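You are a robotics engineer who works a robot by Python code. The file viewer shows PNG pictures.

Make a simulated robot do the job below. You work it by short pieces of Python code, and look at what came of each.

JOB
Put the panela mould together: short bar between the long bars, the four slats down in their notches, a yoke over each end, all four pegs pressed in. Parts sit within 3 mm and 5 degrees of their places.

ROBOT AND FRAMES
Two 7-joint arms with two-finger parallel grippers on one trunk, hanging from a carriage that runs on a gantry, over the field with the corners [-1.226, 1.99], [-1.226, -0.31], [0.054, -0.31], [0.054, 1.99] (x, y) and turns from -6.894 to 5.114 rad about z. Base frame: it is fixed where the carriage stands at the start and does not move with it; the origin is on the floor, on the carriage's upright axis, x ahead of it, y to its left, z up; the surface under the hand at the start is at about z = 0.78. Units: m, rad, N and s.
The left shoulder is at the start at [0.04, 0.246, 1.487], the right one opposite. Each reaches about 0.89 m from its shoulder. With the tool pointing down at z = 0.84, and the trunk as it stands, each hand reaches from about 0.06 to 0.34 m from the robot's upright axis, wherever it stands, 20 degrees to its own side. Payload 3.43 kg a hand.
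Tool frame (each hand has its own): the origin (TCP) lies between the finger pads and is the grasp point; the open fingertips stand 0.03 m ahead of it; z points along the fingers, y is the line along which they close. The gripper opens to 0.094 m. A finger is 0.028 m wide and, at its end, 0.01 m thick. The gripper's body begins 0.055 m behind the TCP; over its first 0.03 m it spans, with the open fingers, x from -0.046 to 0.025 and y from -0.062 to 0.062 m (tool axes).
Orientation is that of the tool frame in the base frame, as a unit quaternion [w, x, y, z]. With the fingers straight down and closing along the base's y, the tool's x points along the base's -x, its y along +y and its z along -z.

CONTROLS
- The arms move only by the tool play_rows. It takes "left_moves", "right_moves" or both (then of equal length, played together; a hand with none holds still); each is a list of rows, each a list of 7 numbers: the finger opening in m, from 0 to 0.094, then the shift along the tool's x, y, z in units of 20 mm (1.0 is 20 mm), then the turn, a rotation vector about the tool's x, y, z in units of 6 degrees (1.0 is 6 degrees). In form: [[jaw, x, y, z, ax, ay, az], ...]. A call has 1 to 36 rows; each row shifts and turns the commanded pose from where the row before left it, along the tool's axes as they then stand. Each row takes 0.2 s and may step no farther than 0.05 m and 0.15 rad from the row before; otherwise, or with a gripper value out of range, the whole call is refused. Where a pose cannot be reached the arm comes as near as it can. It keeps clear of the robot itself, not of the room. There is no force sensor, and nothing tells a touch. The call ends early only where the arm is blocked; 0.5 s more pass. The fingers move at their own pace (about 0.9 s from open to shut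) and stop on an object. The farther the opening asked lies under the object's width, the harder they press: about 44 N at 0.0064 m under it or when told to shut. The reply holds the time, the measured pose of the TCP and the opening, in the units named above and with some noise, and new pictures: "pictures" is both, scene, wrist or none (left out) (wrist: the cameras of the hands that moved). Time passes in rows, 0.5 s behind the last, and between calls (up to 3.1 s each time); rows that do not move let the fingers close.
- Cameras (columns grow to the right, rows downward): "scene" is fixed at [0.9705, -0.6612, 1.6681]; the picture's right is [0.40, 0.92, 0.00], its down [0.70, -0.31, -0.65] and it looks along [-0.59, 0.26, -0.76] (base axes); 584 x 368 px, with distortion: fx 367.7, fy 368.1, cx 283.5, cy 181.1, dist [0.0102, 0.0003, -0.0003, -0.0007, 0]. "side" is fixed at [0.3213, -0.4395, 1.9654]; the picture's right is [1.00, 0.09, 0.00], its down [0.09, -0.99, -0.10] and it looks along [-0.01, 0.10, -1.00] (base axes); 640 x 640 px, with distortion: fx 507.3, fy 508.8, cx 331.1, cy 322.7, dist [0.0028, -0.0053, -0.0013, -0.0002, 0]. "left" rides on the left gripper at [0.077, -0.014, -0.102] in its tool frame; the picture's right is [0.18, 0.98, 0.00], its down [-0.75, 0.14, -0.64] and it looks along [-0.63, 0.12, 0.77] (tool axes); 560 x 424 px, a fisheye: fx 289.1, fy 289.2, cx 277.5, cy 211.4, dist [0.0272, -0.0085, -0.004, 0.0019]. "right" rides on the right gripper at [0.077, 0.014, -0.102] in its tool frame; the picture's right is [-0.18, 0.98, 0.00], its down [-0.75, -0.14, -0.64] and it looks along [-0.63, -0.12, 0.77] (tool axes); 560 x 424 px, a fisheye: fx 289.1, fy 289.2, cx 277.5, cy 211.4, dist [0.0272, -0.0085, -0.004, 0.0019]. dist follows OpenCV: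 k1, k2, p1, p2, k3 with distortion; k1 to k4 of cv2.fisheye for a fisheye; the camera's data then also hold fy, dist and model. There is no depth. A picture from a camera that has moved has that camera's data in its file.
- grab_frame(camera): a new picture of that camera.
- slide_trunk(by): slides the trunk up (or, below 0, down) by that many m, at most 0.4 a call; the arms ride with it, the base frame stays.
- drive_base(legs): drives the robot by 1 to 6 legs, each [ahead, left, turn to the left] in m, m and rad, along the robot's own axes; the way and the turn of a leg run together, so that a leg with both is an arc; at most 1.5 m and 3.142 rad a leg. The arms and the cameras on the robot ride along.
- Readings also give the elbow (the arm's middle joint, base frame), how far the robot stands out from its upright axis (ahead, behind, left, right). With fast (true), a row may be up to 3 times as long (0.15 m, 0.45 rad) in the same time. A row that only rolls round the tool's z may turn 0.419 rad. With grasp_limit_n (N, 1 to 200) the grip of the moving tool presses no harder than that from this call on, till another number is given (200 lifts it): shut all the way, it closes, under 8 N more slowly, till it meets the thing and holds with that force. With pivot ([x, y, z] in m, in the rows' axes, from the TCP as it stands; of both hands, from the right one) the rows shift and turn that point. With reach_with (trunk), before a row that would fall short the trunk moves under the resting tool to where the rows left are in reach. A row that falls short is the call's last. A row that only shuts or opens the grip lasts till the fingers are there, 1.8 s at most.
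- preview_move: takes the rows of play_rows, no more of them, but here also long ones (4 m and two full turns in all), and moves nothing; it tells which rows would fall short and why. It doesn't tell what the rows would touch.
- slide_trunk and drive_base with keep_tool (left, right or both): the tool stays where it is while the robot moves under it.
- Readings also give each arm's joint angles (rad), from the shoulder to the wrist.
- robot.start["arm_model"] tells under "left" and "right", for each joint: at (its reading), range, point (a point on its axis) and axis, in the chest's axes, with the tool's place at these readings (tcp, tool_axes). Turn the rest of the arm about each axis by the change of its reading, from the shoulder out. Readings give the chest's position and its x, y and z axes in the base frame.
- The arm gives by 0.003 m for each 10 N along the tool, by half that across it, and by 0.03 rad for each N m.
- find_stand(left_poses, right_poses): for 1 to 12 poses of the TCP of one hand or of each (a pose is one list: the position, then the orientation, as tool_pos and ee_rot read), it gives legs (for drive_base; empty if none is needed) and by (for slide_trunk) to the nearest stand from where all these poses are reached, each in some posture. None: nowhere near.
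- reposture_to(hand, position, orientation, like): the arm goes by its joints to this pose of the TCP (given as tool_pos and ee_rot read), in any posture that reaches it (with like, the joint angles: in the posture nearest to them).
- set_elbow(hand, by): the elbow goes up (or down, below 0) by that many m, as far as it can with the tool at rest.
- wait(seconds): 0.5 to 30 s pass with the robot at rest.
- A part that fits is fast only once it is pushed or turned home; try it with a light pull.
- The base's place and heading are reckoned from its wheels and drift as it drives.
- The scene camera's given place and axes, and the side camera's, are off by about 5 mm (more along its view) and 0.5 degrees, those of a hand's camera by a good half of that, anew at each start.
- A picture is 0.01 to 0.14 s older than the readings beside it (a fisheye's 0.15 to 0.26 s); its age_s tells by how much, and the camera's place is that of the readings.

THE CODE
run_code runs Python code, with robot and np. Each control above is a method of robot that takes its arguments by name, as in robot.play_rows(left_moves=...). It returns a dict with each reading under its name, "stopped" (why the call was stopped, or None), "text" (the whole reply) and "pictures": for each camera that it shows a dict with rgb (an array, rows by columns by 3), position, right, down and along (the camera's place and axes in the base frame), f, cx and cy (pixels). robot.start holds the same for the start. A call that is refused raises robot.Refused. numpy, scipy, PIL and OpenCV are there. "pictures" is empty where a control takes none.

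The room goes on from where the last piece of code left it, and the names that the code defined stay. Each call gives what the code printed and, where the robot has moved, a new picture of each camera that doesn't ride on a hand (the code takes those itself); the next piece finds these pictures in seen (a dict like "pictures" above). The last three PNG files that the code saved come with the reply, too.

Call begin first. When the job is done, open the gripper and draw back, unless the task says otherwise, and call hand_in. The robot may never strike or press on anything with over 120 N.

Request:
begin()

```text
The code runs in /workdir/runs/start0.
clock: 0.0
left_tool_pos: [0.3866, -0.0647, 1.0338]
left_ee_rot: [0.0, 0.0, 1.0, 0.0]
left_finger_gap: 0.0939
left_joint angles: [0.199, -0.127, -0.785, 1.588, 0.204, -1.824, 0.593]
left_elbow: [0.1271, 0.18, 1.1641]
right_tool_pos: [0.2556, -0.2969, 0.9995]
right_ee_rot: [0.001, 0.0, 1.0, -0.001]
right_finger_gap: 0.0938
right_joint angles: [-0.466, 0.243, -0.166, 2.178, 0.932, -1.744, -0.667]
right_elbow: [-0.0799, -0.3238, 1.1758]
trunk travel left (down, up): [-0.64, 0.141]
robot x, y, heading: [0.001, -0.0003, 0.0]
stands out: [0.44, 0.15, 0.31, 0.387]
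chest position: [-0.0, -0.0002, 1.4876]
chest axes: [[1.0, 0.0, 0.0], [0.0, 1.0, 0.0], [0.0, 0.0, 1.0]]
at 0 s; pictures: scene, side
```

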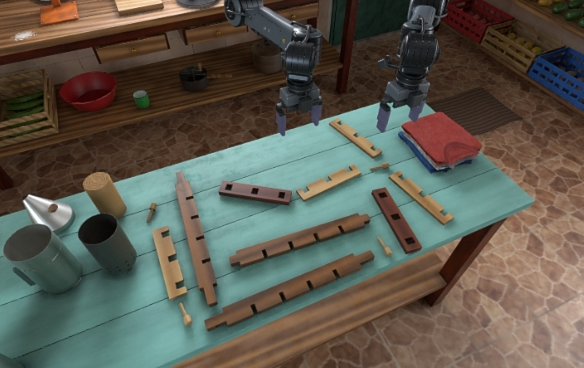

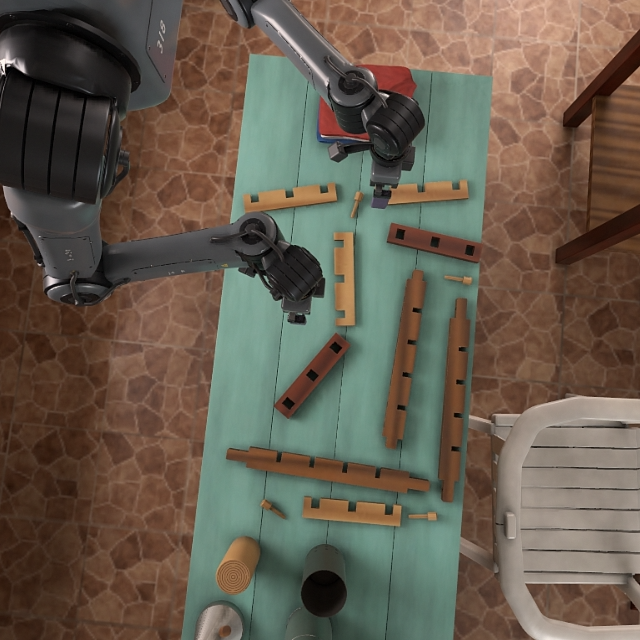

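```python
import cv2, json
from PIL import Image
print(robot.start.keys())
print(robot.start['text'] if 'text' in robot.start else '')
print(robot.start['arm_model'])
for k,v in robot.start['pictures'].items():
    print(k,{a:b for a,b in v.items() if a!='rgb'})
def up(rgb,box,s,name):
    x0,y0,x1,y1=box
    im=Image.fromarray(rgb[y0:y1,x0:x1]).resize(((x1-x0)*s,(y1-y0)*s),Image.BICUBIC)
    im.save(name)
up(robot.start['pictures']['side']['rgb'],(200,160,500,560),3,'a.png')
up(robot.start['pictures']['scene']['rgb'],(130,100,480,350),4,'b.png')
```

```text
dict_keys(['stopped', 'text', 'clock', 'left_tool_pos', 'left_ee_rot', 'left_finger_gap', 'left_joint angles', 'left_elbow', 'right_tool_pos', 'right_ee_rot', 'right_finger_gap', 'right_joint angles', 'right_elbow', 'trunk travel left (down, up)', 'robot x, y, heading', 'stands out', 'chest position', 'chest axes', 'pictures', 'arm_model'])
clock: 0.0
left_tool_pos: [0.3866, -0.0647, 1.0338]
left_ee_rot: [0.0, 0.0, 1.0, 0.0]
left_finger_gap: 0.0939
left_joint angles: [0.199, -0.127, -0.785, 1.588, 0.204, -1.824, 0.593]
left_elbow: [0.1271, 0.18, 1.1641]
right_tool_pos: [0.2556, -0.2969, 0.9995]
right_ee_rot: [0.001, 0.0, 1.0, -0.001]
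right_finger_gap: 0.0938
right_joint angles: [-0.466, 0.243, -0.166, 2.178, 0.932, -1.744, -0.667]
right_elbow: [-0.0799, -0.3238, 1.1758]
trunk travel left (down, up): [-0.64, 0.141]
robot x, y, heading: [0.001, -0.0003, 0.0]
stands out: [0.44, 0.15, 0.31, 0.387]
chest position: [-0.0, -0.0002, 1.4876]
chest axes: [[1.0, 0.0, 0.0], [0.0, 1.0, 0.0], [0.0, 0.0, 1.0]]
{'left': {'at': [0.19844, -0.12793, -0.78487, 1.58808, 0.2049, -1.82317, 0.59324], 'range': [[-1.15192, 2.96706], [-0.40143, 2.56563], [-2.56563, 2.56563], [0.03491, 2.51327], [-1.46608, 1.46608], [-2.00713, 2.00713], [-3.00197, 3.00197]], 'point': [[0.04, 0.1732, 0.0], [0.04, 0.2462, 0.0], [0.0599, 0.2332, -0.0988], [0.1274, 0.1811, -0.3223], [0.3241, -0.0211, -0.2834], [0.3869, -0.0634, -0.2639], [0.3869, -0.0634, -0.3189]], 'axis': [[0.0, -1.0, 0.0], [0.9804, 0.0, 0.1971], [-0.1954, 0.1275, 0.9724], [-0.7106, -0.7017, -0.0508], [-0.2071, 0.1396, 0.9683], [-0.559, -0.8292, 0.0], [0.0, 0.0, 1.0]], 'slides': [False, False, False, False, False, False, False], 'tcp': [0.3869, -0.0634, -0.4539], 'tool_axes': [[-1.0, 0.0, 0.0], [0.0, 1.0, 0.0], [0.0, 0.0, -1.0]]}, 'right': {'at': [-0.46548, 0.24243, -0.16633, 2.17765, 0.9327, -1.74323, -0.66602], 'range': [[-1.15192, 2.96706], [-0.40143, 2.56563], [-2.56563, 2.56563], [0.03491, 2.51327], [-1.46608, 1.46608], [-2.00713, 2.00713], [-3.00197, 3.00197]], 'point': [[0.04, -0.1732, 0.0], [0.04, -0.2462, 0.0], [-0.0043, -0.2706, -0.0882], [-0.0806, -0.3225, -0.3088], [0.1947, -0.2497, -0.3108], [0.2552, -0.2973, -0.2974], [0.2552, -0.2973, -0.3524]], 'axis': [[0.0, -1.0, 0.0], [-0.8936, 0.0, 0.4488], [-0.4357, -0.2401, -0.8675], [0.2542, -0.9573, 0.1373], [0.1345, -0.1056, -0.9853], [-0.6178, -0.7863, 0.0], [-0.0005, 0.0004, -1.0]], 'slides': [False, False, False, False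, False, False, False], 'tcp': [0.2551, -0.2972, -0.4874], 'tool_axes': [[-1.0, -0.0001, 0.0005], [-0.0001, 1.0, 0.0004], [-0.0005, 0.0004, -1.0]]}}
scene {'position': array([ 0.9705, -0.6612,  1.6681]), 'right': array([0.402 , 0.9156, 0.    ]), 'down': array([ 0.6989, -0.3069, -0.646 ]), 'along': array([-0.5915,  0.2597, -0.7633]), 'f': 367.7, 'cx': 283.5, 'cy': 181.1, 'fy': 368.1, 'dist': array([ 0.0102,  0.0003, -0.0003, -0.0007,  0.    ]), 'model': 'radial', 'age_s': 0.062}
right {'position': array([ 0.1765, -0.2834,  1.1012]), 'right': array([1.836e-01, 9.830e-01, 3.000e-04]), 'down': array([ 0.754 , -0.141 ,  0.6415]), 'along': array([ 0.6307, -0.1175, -0.7671]), 'f': 289.1, 'cx': 277.5, 'cy': 211.4, 'fy': 289.2, 'dist': array([ 0.0272, -0.0085, -0.004 ,  0.0019]), 'model': 'fisheye', 'age_s': 0.164}
left {'position': array([ 0.309 , -0.076 ,  1.1342]), 'right': array([-1.839e-01,  9.829e-01, -7.000e-04]), 'down': array([0.754 , 0.1415, 0.6415]), 'along': array([ 0.6306,  0.1174, -0.7671]), 'f': 289.1, 'cx': 277.5, 'cy': 211.4, 'fy': 289.2, 'dist': array([ 0.0272, -0.0085, -0.004 ,  0.0019]), 'model': 'fisheye', 'age_s': 0.257}
side {'position': array([ 0.3213, -0.4395,  1.9654]), 'right': array([0.9956, 0.0942, 0.    ]), 'down': array([ 0.0938, -0.991 , -0.0955]), 'along': array([-0.009 ,  0.0951, -0.9954]), 'f': 507.3, 'cx': 331.1, 'cy': 322.7, 'fy': 508.8, 'dist': array([ 0.0028, -0.0053, -0.0013, -0.0002,  0.    ]), 'model': 'radial', 'age_s': 0.061}
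at 0 s; pictures: a.png, b.png
```

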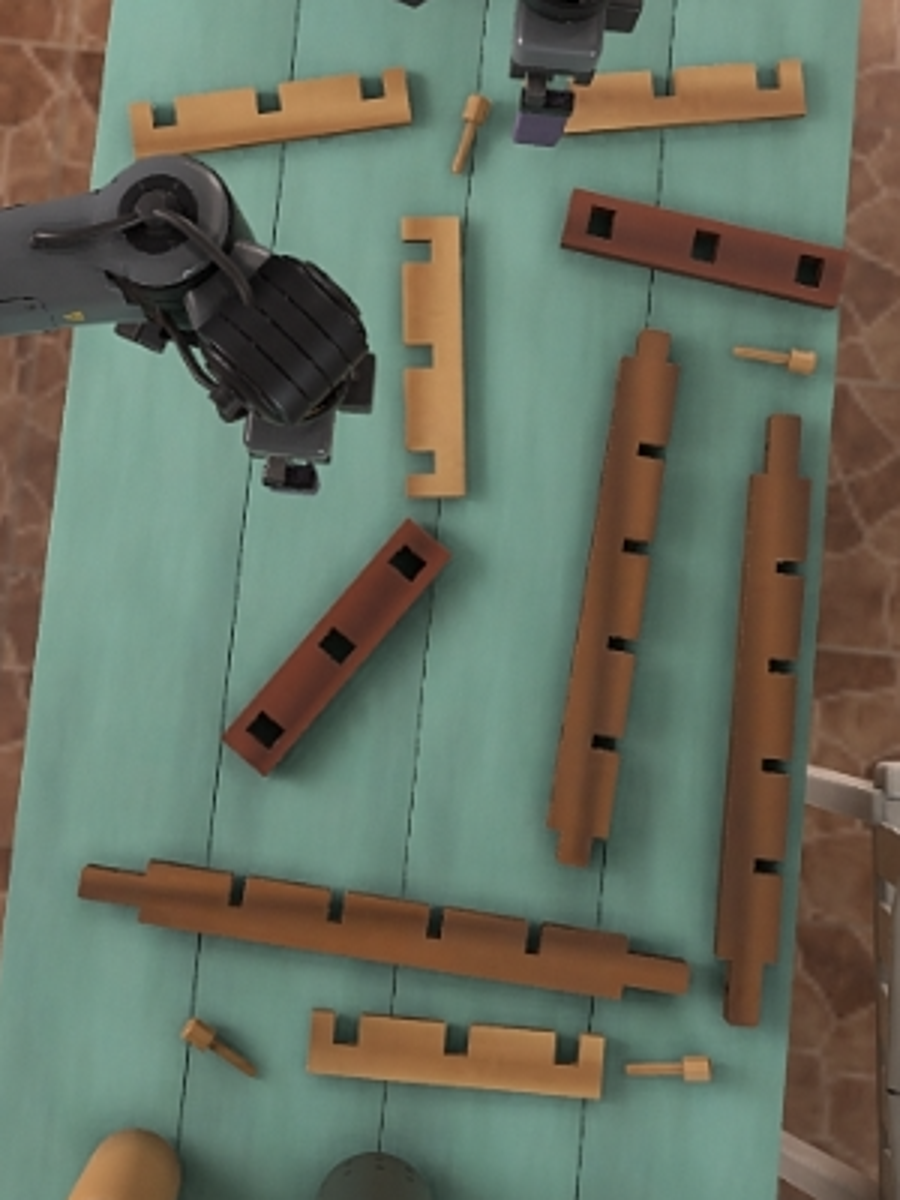

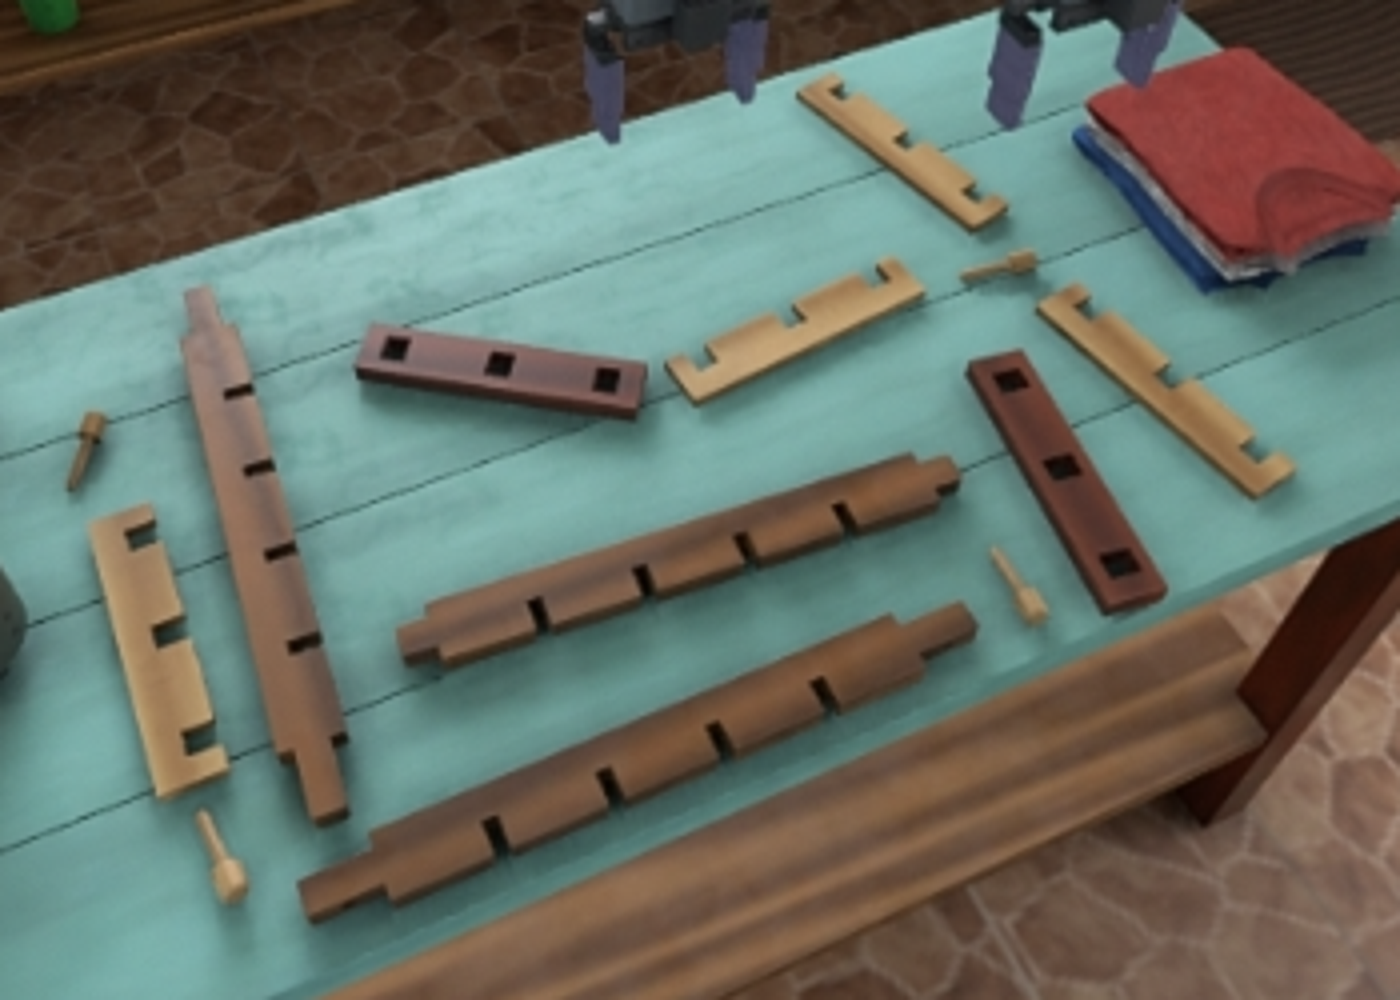

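```python
from scipy.spatial.transform import Rotation as Rot
import time
def campix(c,P):
    P=np.atleast_2d(np.array(P,float))
    R=np.array([c['right'],c['down'],c['along']],float)
    q=(P-np.array(c['position']))@R.T
    d=c['dist']
    if c['model']=='fisheye':
        r=np.hypot(q[:,0],q[:,1]); th=np.arctan2(r,q[:,2])
        td=th*(1+d[0]*th**2+d[1]*th**4+d[2]*th**6+d[3]*th**8)
        s=td/np.maximum(r,1e-12)
        x=q[:,0]*s;y=q[:,1]*s
    else:
        a=q[:,0]/q[:,2];b=q[:,1]/q[:,2];r2=a*a+b*b
        k=1+d[0]*r2+d[1]*r2**2+d[4]*r2**3
        x=a*k+2*d[2]*a*b+d[3]*(r2+2*a*a); y=b*k+d[2]*(r2+2*b*b)+2*d[3]*a*b
    return np.stack([c['f']*x+c['cx'],c['fy']*y+c['cy']],1)
def camray(c,uv):
    uv=np.atleast_2d(np.array(uv,float))
    x=(uv[:,0]-c['cx'])/c['f'];y=(uv[:,1]-c['cy'])/c['fy'];d=c['dist']
    if c['model']=='fisheye':
        td=np.hypot(x,y);th=td.copy()
        for i in range(12):
            th=td/(1+d[0]*th**2+d[1]*th**4+d[2]*th**6+d[3]*th**8)
        s=np.sin(th)/np.maximum(td,1e-12)
        q=np.stack([x*s,y*s,np.cos(th)],1)
    else:
        a=x.copy();b=y.copy()
        for i in range(12):
            r2=a*a+b*b;k=1+d[0]*r2+d[1]*r2**2+d[4]*r2**3
            a=(x-2*d[2]*a*b-d[3]*(r2+2*a*a))/k; b=(y-d[2]*(r2+2*b*b)-2*d[3]*a*b)/k
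        q=np.stack([a,b,np.ones_like(a)],1);q/=np.linalg.norm(q,axis=1)[:,None]
    R=np.array([c['right'],c['down'],c['along']],float)
    return q@R
def onz(c,uv,z):
    r=camray(c,uv);p=np.array(c['position'])
    return p+r*((z-p[2])/r[:,2])[:,None]
def tri(obs):
    A=np.zeros((3,3));b=np.zeros(3)
    for c,uv in obs:
        r=camray(c,uv)[0];M=np.eye(3)-np.outer(r,r);A+=M;b+=M@np.array(c['position'])
    return np.linalg.solve(A,b)
np.set_printoptions(precision=4,suppress=True,linewidth=150)
S0=robot.start['pictures']
up(S0['left']['rgb'],(0,0,560,424),2,'a.png')
up(S0['right']['rgb'],(0,0,560,424),2,'b.png')
def s3(u,v): return ((u+.5)/3-.5+200,(v+.5)/3-.5+160)
pts={'longA':[(80,880),(688,978)],'longB':[(783,415),(742,1025)],'short':[(655,330),(572,865)],'y1':[(245,757),(432,535)],'y2':[(567,218),(842,280)],'s1':[(135,130),(408,95)],'s2':[(430,217),(437,496)],'s3':[(310,1042),(603,1066)],'s4':[(560,100),(803,87)],'p1':[(480,95),(457,173)],'p2':[(815,362),(735,352)],'p3':[(187,1025),(256,1075)],'p4':[(710,1069),(627,1069)]}
for k,v in pts.items():
    P=onz(S0['side'],[s3(*p) for p in v],0.79);print(k,P[:,:2].ravel(),np.linalg.norm(P[0]-P[1]))
print(onz(S0['side'],[(250,55),(492,76),(184,639),(457,639)],0.78))
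```

```text
longA [ 0.1016 -0.6451  0.5657 -0.6738] 0.4649917473612877
longB [ 0.6069 -0.2412  0.6087 -0.7042] 0.4630533260311188
short [ 0.5023 -0.1837  0.4718 -0.5989] 0.41627480542321915
y1 [ 0.2165 -0.5419  0.3431 -0.3599] 0.22168917587732434
y2 [ 0.4261 -0.1012  0.6455 -0.1304] 0.22126210295055176
s1 [ 0.0791 -0.0627  0.292  -0.0139] 0.2184177960731142
s2 [ 0.3185 -0.1105  0.3441 -0.3294] 0.2203924722891618
s3 [ 0.2869 -0.747   0.5072 -0.7437] 0.22032955860195125
s4 [ 0.4126 -0.0066  0.6041  0.0221] 0.19366465553341716
p1 [ 0.349  -0.0085  0.3365 -0.0732] 0.06593293736745888
p2 [ 0.6288 -0.1972  0.566  -0.1952] 0.06289078975388204
p3 [ 0.1937 -0.7434  0.249  -0.7747] 0.0635436613081692
p4 [ 0.5872 -0.7384  0.5253 -0.7442] 0.06218459093507907
[[ 0.0491  0.3131  0.78  ]
 [ 0.6472  0.3152  0.78  ]
 [ 0.0521 -1.0573  0.78  ]
 [ 0.655  -1.0003  0.78  ]]
at 0 s; pictures: a.png, b.png
```

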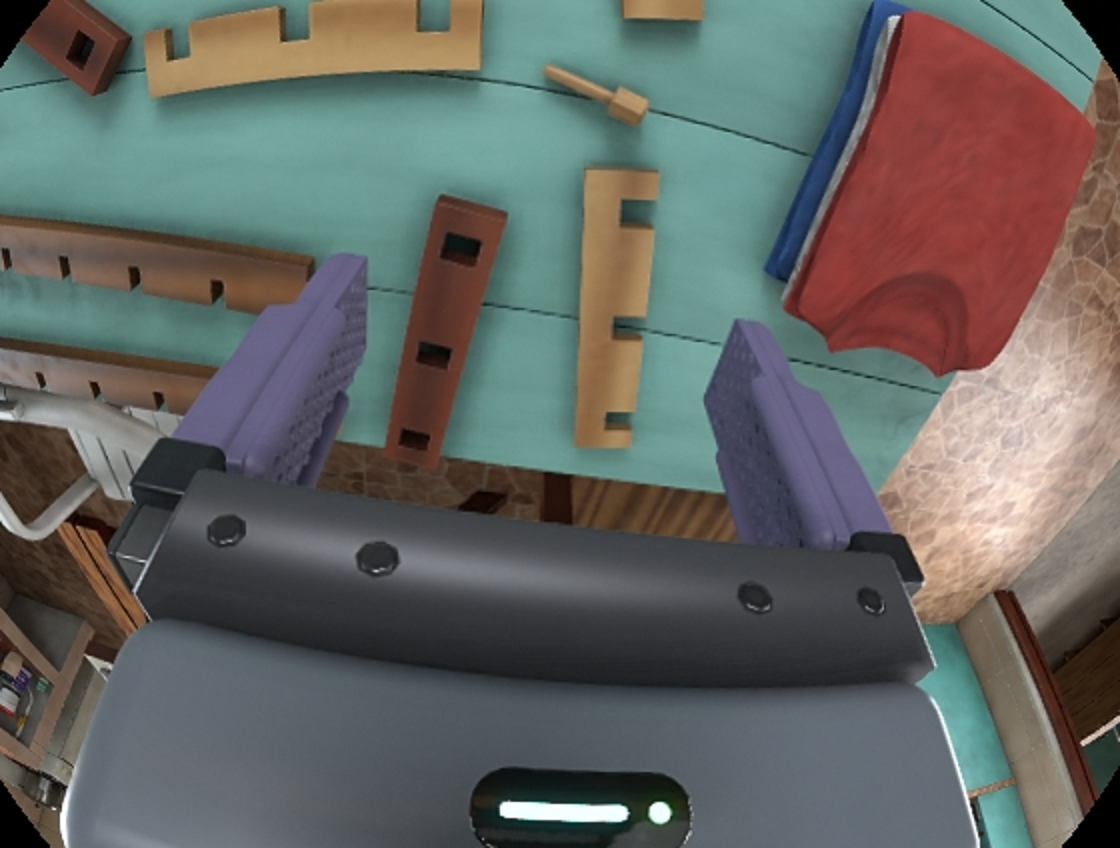

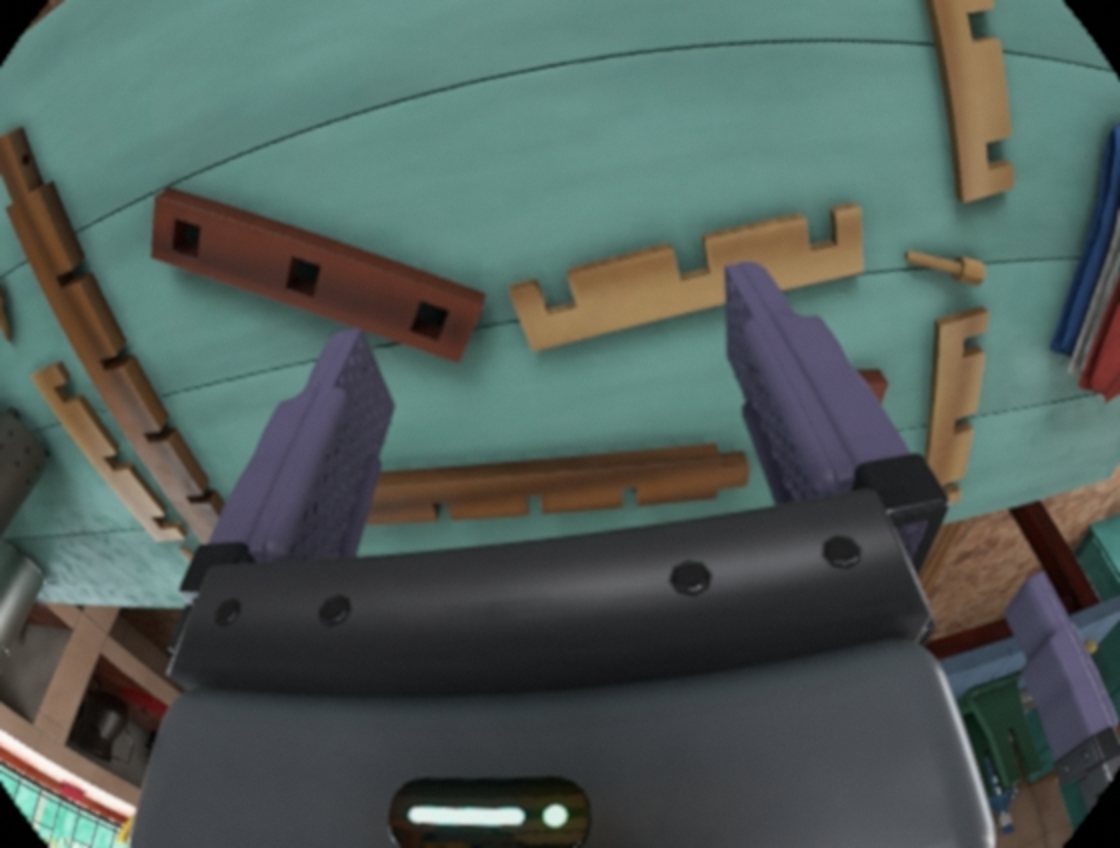

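```python
import os
print(os.cpu_count())
AM=robot.start['arm_model']
def rotv(v): return Rot.from_rotvec(v).as_matrix()
def q2R(q): return Rot.from_quat([q[1],q[2],q[3],q[0]]).as_matrix()
def R2q(R):
    x,y,z,w=Rot.from_matrix(R).as_quat(); return [float(w),float(x),float(y),float(z)]
def rod(a,t):
    K=np.array([[0,-a[2],a[1]],[a[2],0,-a[0]],[-a[1],a[0],0]]);return np.eye(3)+np.sin(t)*K+(1-np.cos(t))*K@K
ARM={}
for h in ('left','right'):
    m=AM[h];ax=np.array(m['axis']);ax/=np.linalg.norm(ax,axis=1)[:,None]
    U,_,Vt=np.linalg.svd(np.array(m['tool_axes']).T)
    ARM[h]=dict(at=np.array(m['at']),rng=np.array(m['range']),pt=np.array(m['point']),ax=ax,tcp=np.array(m['tcp']),R=U@Vt)
def fk(h,q,full=False):
    m=ARM[h];R=np.eye(3);t=np.zeros(3);P=[];A=[]
    for i in range(7):
        P.append(R@m['pt'][i]+t);A.append(R@m['ax'][i])
        Ri=rod(m['ax'][i],q[i]-m['at'][i]);ti=m['pt'][i]-Ri@m['pt'][i]
        t=R@ti+t;R=R@Ri
    p=R@m['tcp']+t;Rt=R@m['R']
    return (p,Rt,np.array(P),np.array(A)) if full else (p,Rt)
for h in ARM:
    p,R,P,A=fk(h,np.zeros(7),True);print(h,p,R,P,A,sep='\n')
help(robot.play_rows)
print([a for a in dir(robot) if not a.startswith('_')])
```

```text
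2
left
[ 0.0399  0.2462 -0.89  ]
[[-1.      0.     -0.0002]
 [ 0.      1.      0.0001]
 [ 0.0002  0.0001 -1.    ]]
[[ 0.04    0.1732  0.    ]
 [ 0.04    0.2462  0.    ]
 [ 0.04    0.2462 -0.1016]
 [ 0.0712  0.2462 -0.3388]
 [ 0.0399  0.2461 -0.6218]
 [ 0.0399  0.2462 -0.7   ]
 [ 0.0399  0.2462 -0.755 ]]
[[ 0.     -1.      0.    ]
 [ 1.      0.     -0.    ]
 [ 0.0001 -0.0001  1.    ]
 [ 0.     -1.     -0.0001]
 [ 1.      0.     -0.0001]
 [ 0.     -1.     -0.0001]
 [ 0.0002 -0.0001  1.    ]]
right
[ 0.04   -0.2462 -0.8899]
[[-1.     -0.0001 -0.    ]
 [-0.0001  1.      0.    ]
 [ 0.      0.     -1.    ]]
[[ 0.04   -0.1732  0.    ]
 [ 0.04   -0.2462  0.    ]
 [ 0.04   -0.2462 -0.1017]
 [ 0.0713 -0.2462 -0.3387]
 [ 0.04   -0.2462 -0.6218]
 [ 0.04   -0.2463 -0.6999]
 [ 0.04   -0.2463 -0.7549]]
[[ 0. -1.  0.]
 [-1.  0. -0.]
 [ 0. -0. -1.]
 [-0. -1.  0.]
 [-1.  0. -0.]
 [ 0. -1. -0.]
 [-0.  0. -1.]]
Help on function call in module __main__:

call(**given)

['Refused', 'start']
at 0 s; pictures: none, as the robot has not moved
```

```python
def ik(h,p,R,q0,iters=60,center=0.0):
    m=ARM[h];q=np.array(q0,float);lo,hi=m['rng'].T;mid=(lo+hi)/2;half=(hi-lo)/2
    for it in range(iters):
        pp,RR,P,A=fk(h,q,True)
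        e=np.r_[p-pp,0.25*Rot.from_matrix(R@RR.T).as_rotvec()]
        J=np.r_[np.cross(A,pp-P).T,0.25*A.T]
        if np.linalg.norm(e)<1e-5 and (center==0 or it>25):break
        Ji=J.T@np.linalg.inv(J@J.T+1e-4*np.eye(6))
        dq=Ji@e
        if center and it<25:
            x=(q-mid)/half
            dq+=(np.eye(7)-Ji@J)@(-center*x**5)
        n=np.abs(dq).max()
        if n>0.4:dq*=0.4/n
        q=np.clip(q+dq,lo,hi)
    return q,np.linalg.norm(e),np.min(np.minimum(q-lo,hi-q))
def Rz(a): return rotv([0,0,a])
def Rx(a): return rotv([a,0,0])
def Ry(a): return rotv([0,a,0])
D0=np.diag([-1.,1,-1]); deg=np.pi/180
def down(yaw): return Rz(yaw)@D0
ST={'r':robot.start}
JAW={'left':0.094,'right':0.094}
def upd(r):
    ST['r']=r
    if r.get('stopped'): print('STOPPED:',r['stopped'])
    return r
def pose(h,r=None):
    r=r or ST['r'];return np.array(r[h+'_tool_pos']),q2R(r[h+'_ee_rot'])
def joints(h): return np.array(ST['r'][h+'_joint angles'])
for i in range(4):
    r=robot.grab_frame(camera='left');print({k:v for k,v in r.items() if k not in('pictures','text')});
print(r['text'])
for cz in (1.49,1.38,1.28):
    print('chest z',cz)
    for y in (0.5,0.35,0.2,0.05,-0.1,-0.25):
        s=''
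        for x in (0.15,0.25,0.35,0.45,0.55,0.65):
            q,e,mg=ik('left',np.array([x,y,0.81-cz]),down(0),ARM['left']['at'],center=0.3)
            s+=' %5.2f'%mg if e<1e-3 else '   -- '
        print('%5.2f'%y,s)
```

```text
{'stopped': None, 'taken': ''}
{'stopped': None, 'taken': ''}
{'stopped': None, 'taken': ''}
{'stopped': None, 'taken': ''}
taken
chest z 1.49
 0.50   0.41  0.45  0.55  0.56   --    -- 
 0.35   0.51  0.46  0.46  0.51   --    -- 
 0.20   0.58  0.56  0.47  0.44   --    -- 
 0.05   0.68  0.53  0.41  0.31   --    -- 
-0.10   0.37  0.27  0.15   --    --    -- 
-0.25    --    --    --    --    --    -- 
chest z 1.38
 0.50   0.10  0.26  0.42  0.53  0.60   -- 
 0.35   0.04  0.21  0.34  0.42  0.49   -- 
 0.20   0.38  0.50  0.44  0.39  0.38   -- 
 0.05   0.53  0.48  0.44  0.31  0.24   -- 
-0.10   0.46  0.36  0.23  0.11   --    -- 
-0.25   0.03   --    --    --    --    -- 
chest z 1.28
 0.50   0.17  0.17  0.18  0.24  0.38   -- 
 0.35   0.15  0.22  0.18  0.20  0.29  0.52
 0.20   0.10  0.25  0.18  0.19  0.28  0.36
 0.05   0.26  0.20  0.18  0.22  0.23  0.17
-0.10   0.18  0.19  0.23  0.12  0.02   -- 
-0.25   0.06   --    --    --    --    --
at 0 s; pictures: none, as the robot has not moved
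```

```python
CMD={h:pose(h,robot.start) for h in ('left','right')}
def mkrows(p0,R0,way,jaw,v=0.03,w=0.12,n=None):
    rows=[];p=np.array(p0,float);R=R0.copy()
    for i,(p1,R1) in enumerate(way):
        p1=np.array(p1,float);rv=Rot.from_matrix(R.T@R1).as_rotvec()
        k=n[i] if n else max(1,int(np.ceil(np.linalg.norm(p1-p)/v-1e-9)),int(np.ceil(np.linalg.norm(rv)/w-1e-9)))
        dp=(p1-p)/k
        for j in range(k):
            rows.append([float(jaw)]+list(map(float,R.T@dp/0.02))+list(map(float,rv/k/(6*deg))))
            p=p+dp;R=R@rotv(rv/k)
    return rows
def err(h,p,R):
    pm,Rm=pose(h);return (pm-p)*1000,Rot.from_matrix(Rm@R.T).as_rotvec()/deg
rows=mkrows(*CMD['left'],[([0.38,-0.06,1.0],down(0))],0.094)
print(robot.preview_move(left_moves=rows))
r=upd(robot.play_rows(left_moves=rows,pictures='none'));print(r['text'])
for i in range(5):
    r=upd(robot.wait(seconds=0.5));print(err('left',np.array([0.38,-0.06,1.0]),down(0)),r['left_joint angles'],r['chest position'],r['robot x, y, heading'])
r=robot.grab_frame(camera='left');print(r['pictures']['left'].keys());print({a:b for a,b in r['pictures']['left'].items() if a!='rgb'})
print(campix(S0['scene'],[[0,0,z] for z in (0.8,0.9,1.0,1.1,1.2)]))
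```

```text
{'stopped': None, 'text': 'every row is in reach', 'every row is in reach': '', 'pictures': {}}
clock: 0.8
left_tool_pos: [0.3808, -0.0565, 0.9982]
left_ee_rot: [0.0, 0.0, 1.0, 0.0]
left_finger_gap: 0.0939
left_joint angles: [0.162, -0.113, -0.78, 1.539, 0.204, -1.74, 0.585]
left_elbow: [0.1157, 0.186, 1.1599]
right_tool_pos: [0.2555, -0.2968, 0.9995]
right_ee_rot: [0.001, 0.0, 1.0, -0.001]
right_finger_gap: 0.0938
right_joint angles: [-0.466, 0.243, -0.166, 2.178, 0.932, -1.744, -0.667]
right_elbow: [-0.0799, -0.3238, 1.1758]
left joints allow a turn about the tool's z of: [1.222, -3.316]
trunk travel left (down, up): [-0.64, 0.141]
robot x, y, heading: [0.001, -0.0003, 0.0]
stands out: [0.434, 0.15, 0.31, 0.387]
chest position: [-0.0001, -0.0002, 1.4876]
chest axes: [[1.0, 0.0, -0.0001], [0.0, 1.0, 0.0], [0.0001, 0.0, 1.0]]
(array([ 0.9,  3.5, -1.5]), array([0., 0., 0.])) [0.162, -0.113, -0.78, 1.541, 0.204, -1.74, 0.585] [-0.0, -0.0002, 1.4876] [0.001, -0.0003, 0.0]
(array([ 0.9,  3.6, -1.4]), array([0., 0., 0.])) [0.162, -0.113, -0.78, 1.541, 0.204, -1.74, 0.585] [-0.0, -0.0002, 1.4876] [0.001, -0.0003, 0.0]
(array([ 0.9,  3.5, -1.4]), array([0., 0., 0.])) [0.162, -0.113, -0.78, 1.541, 0.204, -1.74, 0.585] [-0.0, -0.0002, 1.4876] [0.001, -0.0003, 0.0]
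(array([ 0.9,  3.5, -1.4]), array([0., 0., 0.])) [0.162, -0.113, -0.78, 1.541, 0.204, -1.74, 0.585] [-0.0, -0.0002, 1.4876] [0.001, -0.0003, 0.0]
(array([ 0.9,  3.5, -1.4]), array([0., 0., 0.])) [0.162, -0.113, -0.78, 1.541, 0.204, -1.74, 0.585] [-0.0, -0.0002, 1.4876] [0.001, -0.0003, 0.0]
dict_keys(['position', 'right', 'down', 'along', 'f', 'cx', 'cy', 'fy', 'dist', 'model', 'age_s', 'rgb'])
{'position': array([ 0.3024, -0.0726,  1.1013]), 'right': array([-0.1849,  0.9828, -0.0018]), 'down': array([0.7535, 0.1429, 0.6417]), 'along': array([ 0.6309,  0.1173, -0.767 ]), 'f': 289.1, 'cx': 277.5, 'cy': 211.4, 'fy': 289.2, 'dist': array([ 0.0272, -0.0085, -0.004 ,  0.0019]), 'model': 'fisheye', 'age_s': 0.258}
[[339.7177  97.29  ]
 [342.9539  74.5799]
 [346.59    49.075 ]
 [350.7065  20.2159]
 [355.4073 -12.7192]]
at 3 s; pictures: scene, side
```

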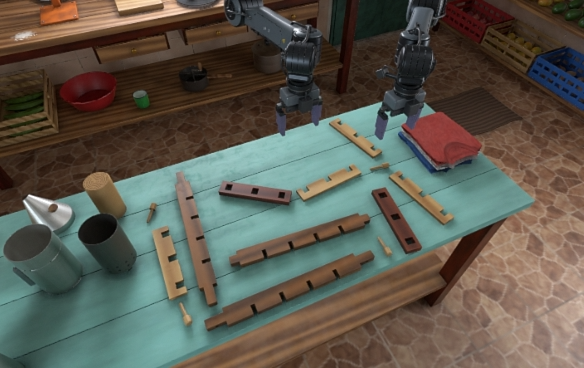

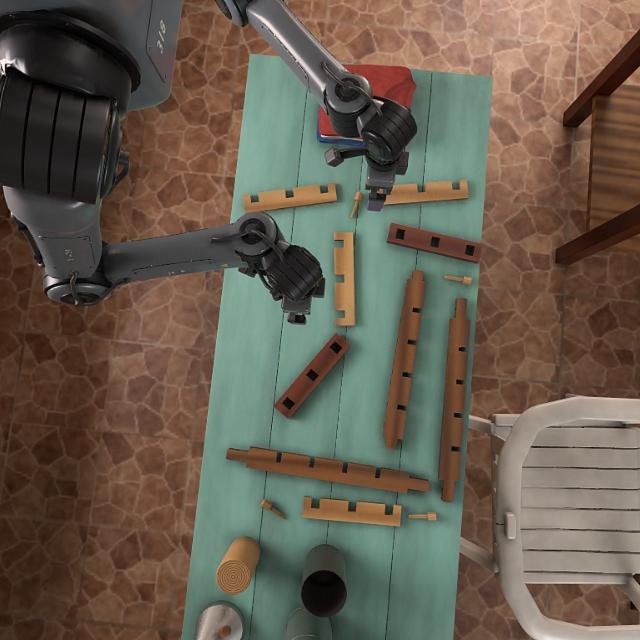

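```python
def camR(c): return np.array([c['right'],c['down'],c['along']]).T
def report(h,r):
    c=r['pictures'][h];p,R=pose(h,r);pf,Rf=fk(h,np.array(r[h+'_joint angles']));pf=pf+np.array(r['chest position'])
    print('tcp',p,'fk',pf,'cam-tcp',(c['position']-p)*1000,'cam',c['position'],c['along'],Rot.from_matrix(Rf@D0.T).as_rotvec()/deg, r[h+'_ee_rot'])
for i in range(3):
    c=robot.grab_frame(camera='left')['pictures']['left'];print(c['position'],c['right'],c['along'])
for d in ([0,0,0],[0,0,0],[0,0.5,0],[0,-0.5,0],[0,-0.5,0],[0,0.5,0],[0.5,0,0],[-0.5,0,0],[0,0,-1],[0,0,1],[0,0.05,0],[0,0.05,0],[0,0.05,0],[0,-0.15,0]):
    r=upd(robot.play_rows(left_moves=[[0.094]+d+[0,0,0],[0.094,0,0,0,0,0,0]],pictures='wrist'));print(d,end=' ');report('left',r)
```

```text
[ 0.3024 -0.0726  1.1013] [-0.1849  0.9828 -0.0018] [ 0.6309  0.1173 -0.767 ]
[ 0.3024 -0.0726  1.1013] [-0.1849  0.9828 -0.0018] [ 0.6309  0.1173 -0.767 ]
[ 0.3024 -0.0726  1.1013] [-0.1849  0.9828 -0.0018] [ 0.6309  0.1173 -0.767 ]
[0, 0, 0] tcp [ 0.3809 -0.0565  0.9986] fk [ 0.3805 -0.0579  0.9999] cam-tcp [-78.4 -16.1 102.7] cam [ 0.3025 -0.0726  1.1013] [ 0.6309  0.1173 -0.767 ] [0.0663 0.052  0.0171] [0.0, 0.0, 1.0, 0.0]
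[0, 0, 0] tcp [ 0.3809 -0.0565  0.9986] fk [ 0.3805 -0.0579  0.9999] cam-tcp [-78.5 -16.1 102.7] cam [ 0.3024 -0.0726  1.1013] [ 0.6309  0.1173 -0.767 ] [0.0663 0.052  0.0171] [0.0, 0.0, 1.0, 0.0]
[0, 0.5, 0] tcp [ 0.381  -0.0477  0.9996] fk [ 0.3799 -0.0473  1.0004] cam-tcp [-79.1 -14.9 101.8] cam [ 0.3019 -0.0626  1.1014] [ 0.6305  0.117  -0.7674] [ 0.0566  0.0338 -0.0003] [0.0, 0.0, 1.0, 0.0]
[0, -0.5, 0] tcp [ 0.3798 -0.0587  1.0011] fk [ 0.3795 -0.0588  1.0005] cam-tcp [-78.1 -12.7 100. ] cam [ 0.3017 -0.0714  1.1011] [ 0.63    0.1197 -0.7673] [ 0.0692  0.0514 -0.0413] [0.0, 0.0, 1.0, 0.0]
[0, -0.5, 0] tcp [ 0.3803 -0.0694  1.0001] fk [ 0.3796 -0.0692  1.0003] cam-tcp [-77.8 -13.1 101.4] cam [ 0.3025 -0.0825  1.1015] [ 0.6296  0.119  -0.7678] [ 0.0938  0.0057 -0.0856] [0.0, 0.0, 1.0, 0.0]
[0, 0.5, 0] tcp [ 0.3803 -0.0587  0.9992] fk [ 0.3803 -0.0582  0.9995] cam-tcp [-78.6 -13.  100.8] cam [ 0.3017 -0.0717  1.1   ] [ 0.633   0.1173 -0.7653] [0.0031 0.0138 0.0171] [0.0, 0.0, 1.0, 0.0]
[0.5, 0, 0] tcp [ 0.3695 -0.0577  0.9997] fk [ 0.3697 -0.0587  0.9995] cam-tcp [-78.  -14.4 100.8] cam [ 0.2915 -0.0721  1.1005] [ 0.6309  0.1181 -0.7669] [ 0.0577 -0.0178 -0.119 ] [0.0, 0.0, 1.0, 0.0]
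[-0.5, 0, 0] tcp [ 0.381  -0.0587  0.9994] fk [ 0.3803 -0.0588  0.9994] cam-tcp [-77.2 -13.4 101.2] cam [ 0.3038 -0.0721  1.1006] [ 0.6315  0.1197 -0.766 ] [0.0115 0.0779 0.0044] [0.0, 0.0, 1.0, 0.0]
[0, 0, -1] tcp [ 0.3804 -0.0576  1.0191] fk [ 0.3811 -0.0582  1.0191] cam-tcp [-76.2 -13.2 101.2] cam [ 0.3042 -0.0708  1.1203] [ 0.6306  0.1182 -0.7671] [-0.0257  0.0648 -0.0125] [0.0, 0.0, 1.0, 0.0]
[0, 0, 1] tcp [ 0.3813 -0.0582  0.999 ] fk [ 0.382  -0.0582  1.0001] cam-tcp [-77.4 -13.2 102.2] cam [ 0.3039 -0.0714  1.1012] [ 0.6314  0.1172 -0.7665] [-0.0163 -0.017   0.0582] [0.0, 0.0, 1.0, 0.0]
[0, 0.05, 0] tcp [ 0.3811 -0.0569  0.9999] fk [ 0.381  -0.0568  1.    ] cam-tcp [-78.1 -13.4 100.2] cam [ 0.303  -0.0703  1.1001] [ 0.6317  0.1187 -0.7661] [ 0.0144  0.0476 -0.0382] [0.0, 0.0, 1.0, 0.0]
[0, 0.05, 0] tcp [ 0.3803 -0.0544  0.9993] fk [ 0.3807 -0.0552  0.9999] cam-tcp [-77.8 -14.9 101.1] cam [ 0.3025 -0.0693  1.1004] [ 0.6318  0.1192 -0.7659] [ 0.0388 -0.0408 -0.0115] [0.0, 0.0, 1.0, 0.0]
[0, 0.05, 0] tcp [ 0.3804 -0.0545  0.9993] fk [ 0.3807 -0.0553  0.9999] cam-tcp [-77.8 -14.9 101.1] cam [ 0.3026 -0.0694  1.1004] [ 0.6318  0.1193 -0.7659] [ 0.0388 -0.0408 -0.0115] [0.0, 0.0, 1.0, 0.0]
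[0, -0.15, 0] tcp [ 0.3793 -0.0589  0.9993] fk [ 0.3804 -0.0587  0.9998] cam-tcp [-78.2 -13.4 102. ] cam [ 0.3011 -0.0723  1.1013] [ 0.6311  0.118  -0.7667] [ 0.0054 -0.0459  0.0177] [0.0, 0.0, 1.0, 0.0]
at 12 s; pictures: scene, side
```

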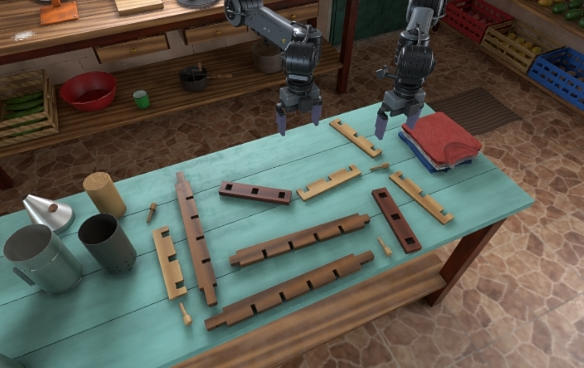

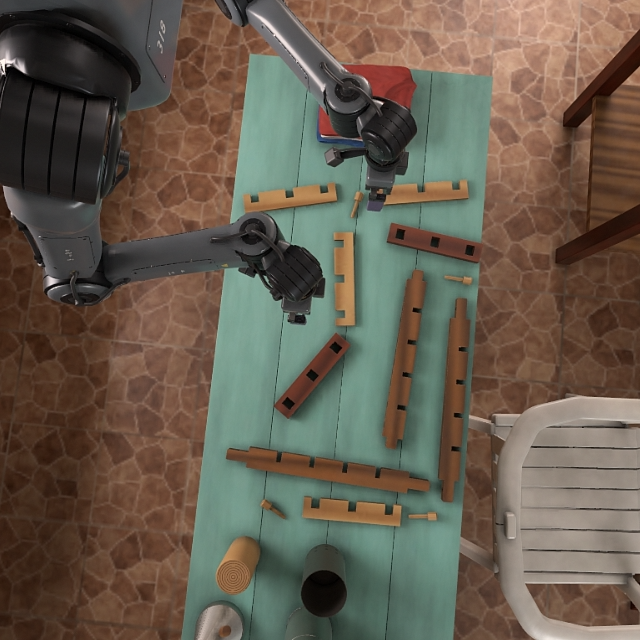

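```python
r=upd(robot.drive_base(legs=[[0.045,-0.305,0]]));print(r['text'])
def meas(h,r=None):
    r=r or ST['r']
    p,R=pose(h,r);pf,Rf=fk(h,np.array(r[h+'_joint angles']));C=np.array(r['chest axes']).T
    pf=C@pf+np.array(r['chest position']);Rf=C@Rf
    return 0.35*p+0.65*pf,Rot.from_matrix([R,Rf]).mean().as_matrix()
for h in ('left','right'): print(h,pose(h),meas(h))
```

```text
clock: 14.3
left_tool_pos: [0.4242, -0.3648, 0.9999]
left_ee_rot: [0.001, 0.001, 1.0, 0.0]
left_finger_gap: 0.0939
left_joint angles: [0.162, -0.113, -0.78, 1.541, 0.206, -1.74, 0.585]
left_elbow: [0.1595, -0.1178, 1.1599]
right_tool_pos: [0.2984, -0.6031, 1.0005]
right_ee_rot: [0.001, 0.002, 1.0, 0.0]
right_finger_gap: 0.0938
right_joint angles: [-0.466, 0.243, -0.166, 2.178, 0.932, -1.744, -0.667]
right_elbow: [-0.0376, -0.626, 1.1798]
trunk travel left (down, up): [-0.64, 0.141]
robot x, y, heading: [0.0459, -0.308, -0.003]
stands out: [0.434, 0.15, 0.31, 0.387]
chest position: [0.0449, -0.3051, 1.4878]
chest axes: [[1.0, -0.0033, 0.0], [0.0033, 1.0, -0.0001], [0.0, 0.0001, 1.0]]
left (array([ 0.4242, -0.3648,  0.9999]), array([[-1.   ,  0.002,  0.002],
       [ 0.002,  1.   , -0.   ],
       [-0.002,  0.   , -1.   ]])) (array([ 0.4249, -0.3643,  1.    ]), array([[-1.    ,  0.0015,  0.0005],
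       [ 0.0015,  1.    ,  0.0004],
       [-0.0005,  0.0004, -1.    ]]))
right (array([ 0.2984, -0.6031,  1.0005]), array([[-1.   ,  0.004,  0.002],
       [ 0.004,  1.   , -0.   ],
       [-0.002,  0.   , -1.   ]])) (array([ 0.2986, -0.6033,  1.0005]), array([[-1.    ,  0.0028,  0.0004],
       [ 0.0028,  1.    ,  0.0001],
       [-0.0004,  0.0001, -1.    ]]))
at 14 s; pictures: scene, side
```

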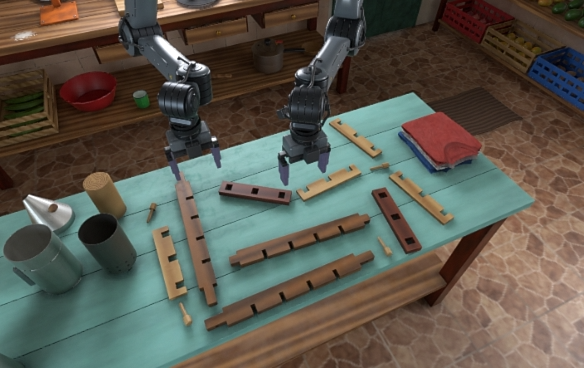

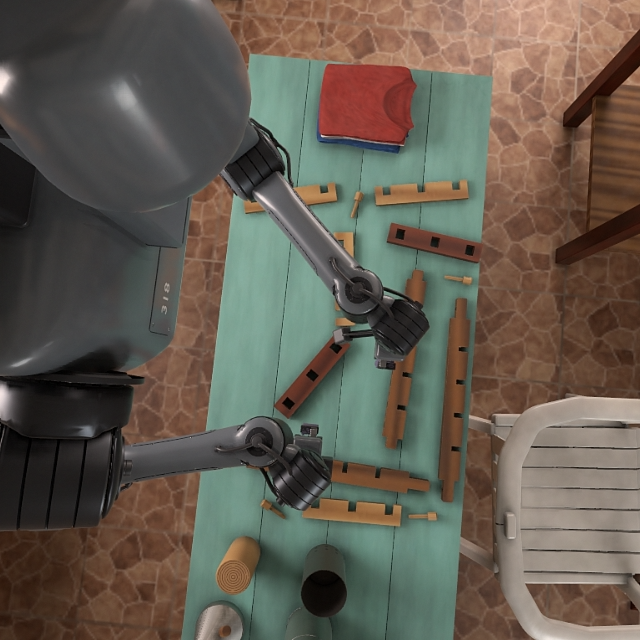

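```python
r=upd(robot.slide_trunk(by=-0.12,keep_tool='both'));print(r['text'])
HIST={'left':[],'right':[]}
def resync(h):
    CMD[h]=meas(h);HIST[h]=[]
def rowsend(p,R,rows):
    p=p.copy();R=R.copy()
    for w in rows:
        p=p+R@np.array(w[1:4])*0.02;R=R@rotv(np.array(w[4:7])*6*deg)
    return p,R
def play(rows,pictures='none',quiet=False,**kw):
    n=max(len(v) for v in rows.values())
    for h in rows:
        while len(rows[h])<n: rows[h].append([rows[h][-1][0],0,0,0,0,0,0])
    for i in range(0,n,36):
        a={h+'_moves':rows[h][i:i+36] for h in rows}
        r=upd(robot.play_rows(pictures=pictures if i+36>=n else 'none',**a,**kw))
        for h in rows:
            CMD[h]=rowsend(*CMD[h],rows[h][i:i+36]);JAW[h]=rows[h][i:i+36][-1][0]
        if r['stopped']:
            print(r['text']);raise RuntimeError('stopped: '+str(r['stopped']))
    for h in rows:
        e=trk(h)
        if not quiet or np.abs(e[:3]).max()>3 or np.abs(e[3:]).max()>0.7: print(h,'at',CMD[h][0],'err mm',np.round(e[:3],1),'deg',np.round(e[3:],2),'gap',r[h+'_finger_gap'])
        HIST[h].append(e)
    return r
def trk(h):
    p,R=meas(h);return np.r_[(p-CMD[h][0])*1000,Rot.from_matrix(R@CMD[h][1].T).as_rotvec()/deg]
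def go(h,way,jaw=None,v=0.03,w=0.12,check=True,settle=1,**kw):
    if isinstance(way,tuple): way=[way]
    jaw=JAW[h] if jaw is None else jaw
    rows=mkrows(*CMD[h],way,jaw,v,w)+[[float(jaw),0,0,0,0,0,0] for i in range(settle)]
    if check and len(rows)>3:
        t=prev(h,way)
        if 'every row' not in t: raise RuntimeError(t)
    return play({h:rows},**kw)
def prev(h,way):
    if isinstance(way,tuple): way=[way]
    rows=mkrows(*CMD[h],way,JAW[h],0.045,0.14)
    if len(rows)>36: rows=mkrows(*CMD[h],way,JAW[h],0.15,0.45)
    return robot.preview_move(**{h+'_moves':rows})['text']
def grip(h,jaw,n=2,**kw): return play({h:[[float(jaw),0,0,0,0,0,0] for i in range(n)]},**kw)
SHOTS=[]
def shot(h,n=2):
    cs=[robot.grab_frame(camera=h)['pictures'][h] for i in range(n)]
    c=dict(cs[-1]);c['img']=np.mean([x['rgb'].astype(np.float32) for x in cs],0);c['rgb']=np.round(c['img']).astype(np.uint8)
    c['h']=h
    if h in CMD: c['cmd']=(CMD[h][0].copy(),CMD[h][1].copy());c['meas']=meas(h);c['jaw']=ST['r'][h+'_finger_gap']
    c['id']=len(SHOTS);SHOTS.append(c);return c
def show(c,name='a.png',s=2,box=None):
    H,W=c['rgb'].shape[:2];up(c['rgb'],box or (0,0,W,H),s,name)
for h in CMD: resync(h);print(CMD[h])
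show(shot('left'),'a.png');show(shot('right'),'b.png')
```

```text
clock: 15.2
left_tool_pos: [0.424, -0.3653, 1.0002]
left_ee_rot: [0.001, 0.001, 1.0, 0.0]
left_finger_gap: 0.0939
left_joint angles: [0.164, -0.113, -0.778, 1.562, 0.188, -1.761, 0.599]
left_elbow: [0.1587, -0.1184, 1.1542]
right_tool_pos: [0.2982, -0.6033, 1.0006]
right_ee_rot: [0.001, 0.001, 1.0, 0.0]
right_finger_gap: 0.0938
right_joint angles: [-0.468, 0.267, -0.175, 2.201, 0.923, -1.766, -0.635]
right_elbow: [-0.0394, -0.6334, 1.1731]
right hand out of reach, approached as far as the arm can: row 1
trunk travel left (down, up): [-0.633, 0.148]
robot x, y, heading: [0.046, -0.3085, -0.003]
stands out: [0.434, 0.151, 0.31, 0.396]
chest position: [0.0442, -0.3053, 1.48]
chest axes: [[1.0, -0.0032, 0.0], [0.0032, 1.0, 0.0], [0.0, 0.0, 1.0]]
(array([ 0.4243, -0.3649,  1.0004]), array([[-1.    ,  0.0027,  0.0009],
       [ 0.0027,  1.    ,  0.    ],
       [-0.0009,  0.    , -1.    ]]))
(array([ 0.2978, -0.6031,  1.0003]), array([[-1.    ,  0.0023, -0.0001],
       [ 0.0023,  1.    ,  0.0004],
       [ 0.0001,  0.0004, -1.    ]]))
at 15 s; pictures: scene, side, a.png, b.png
```

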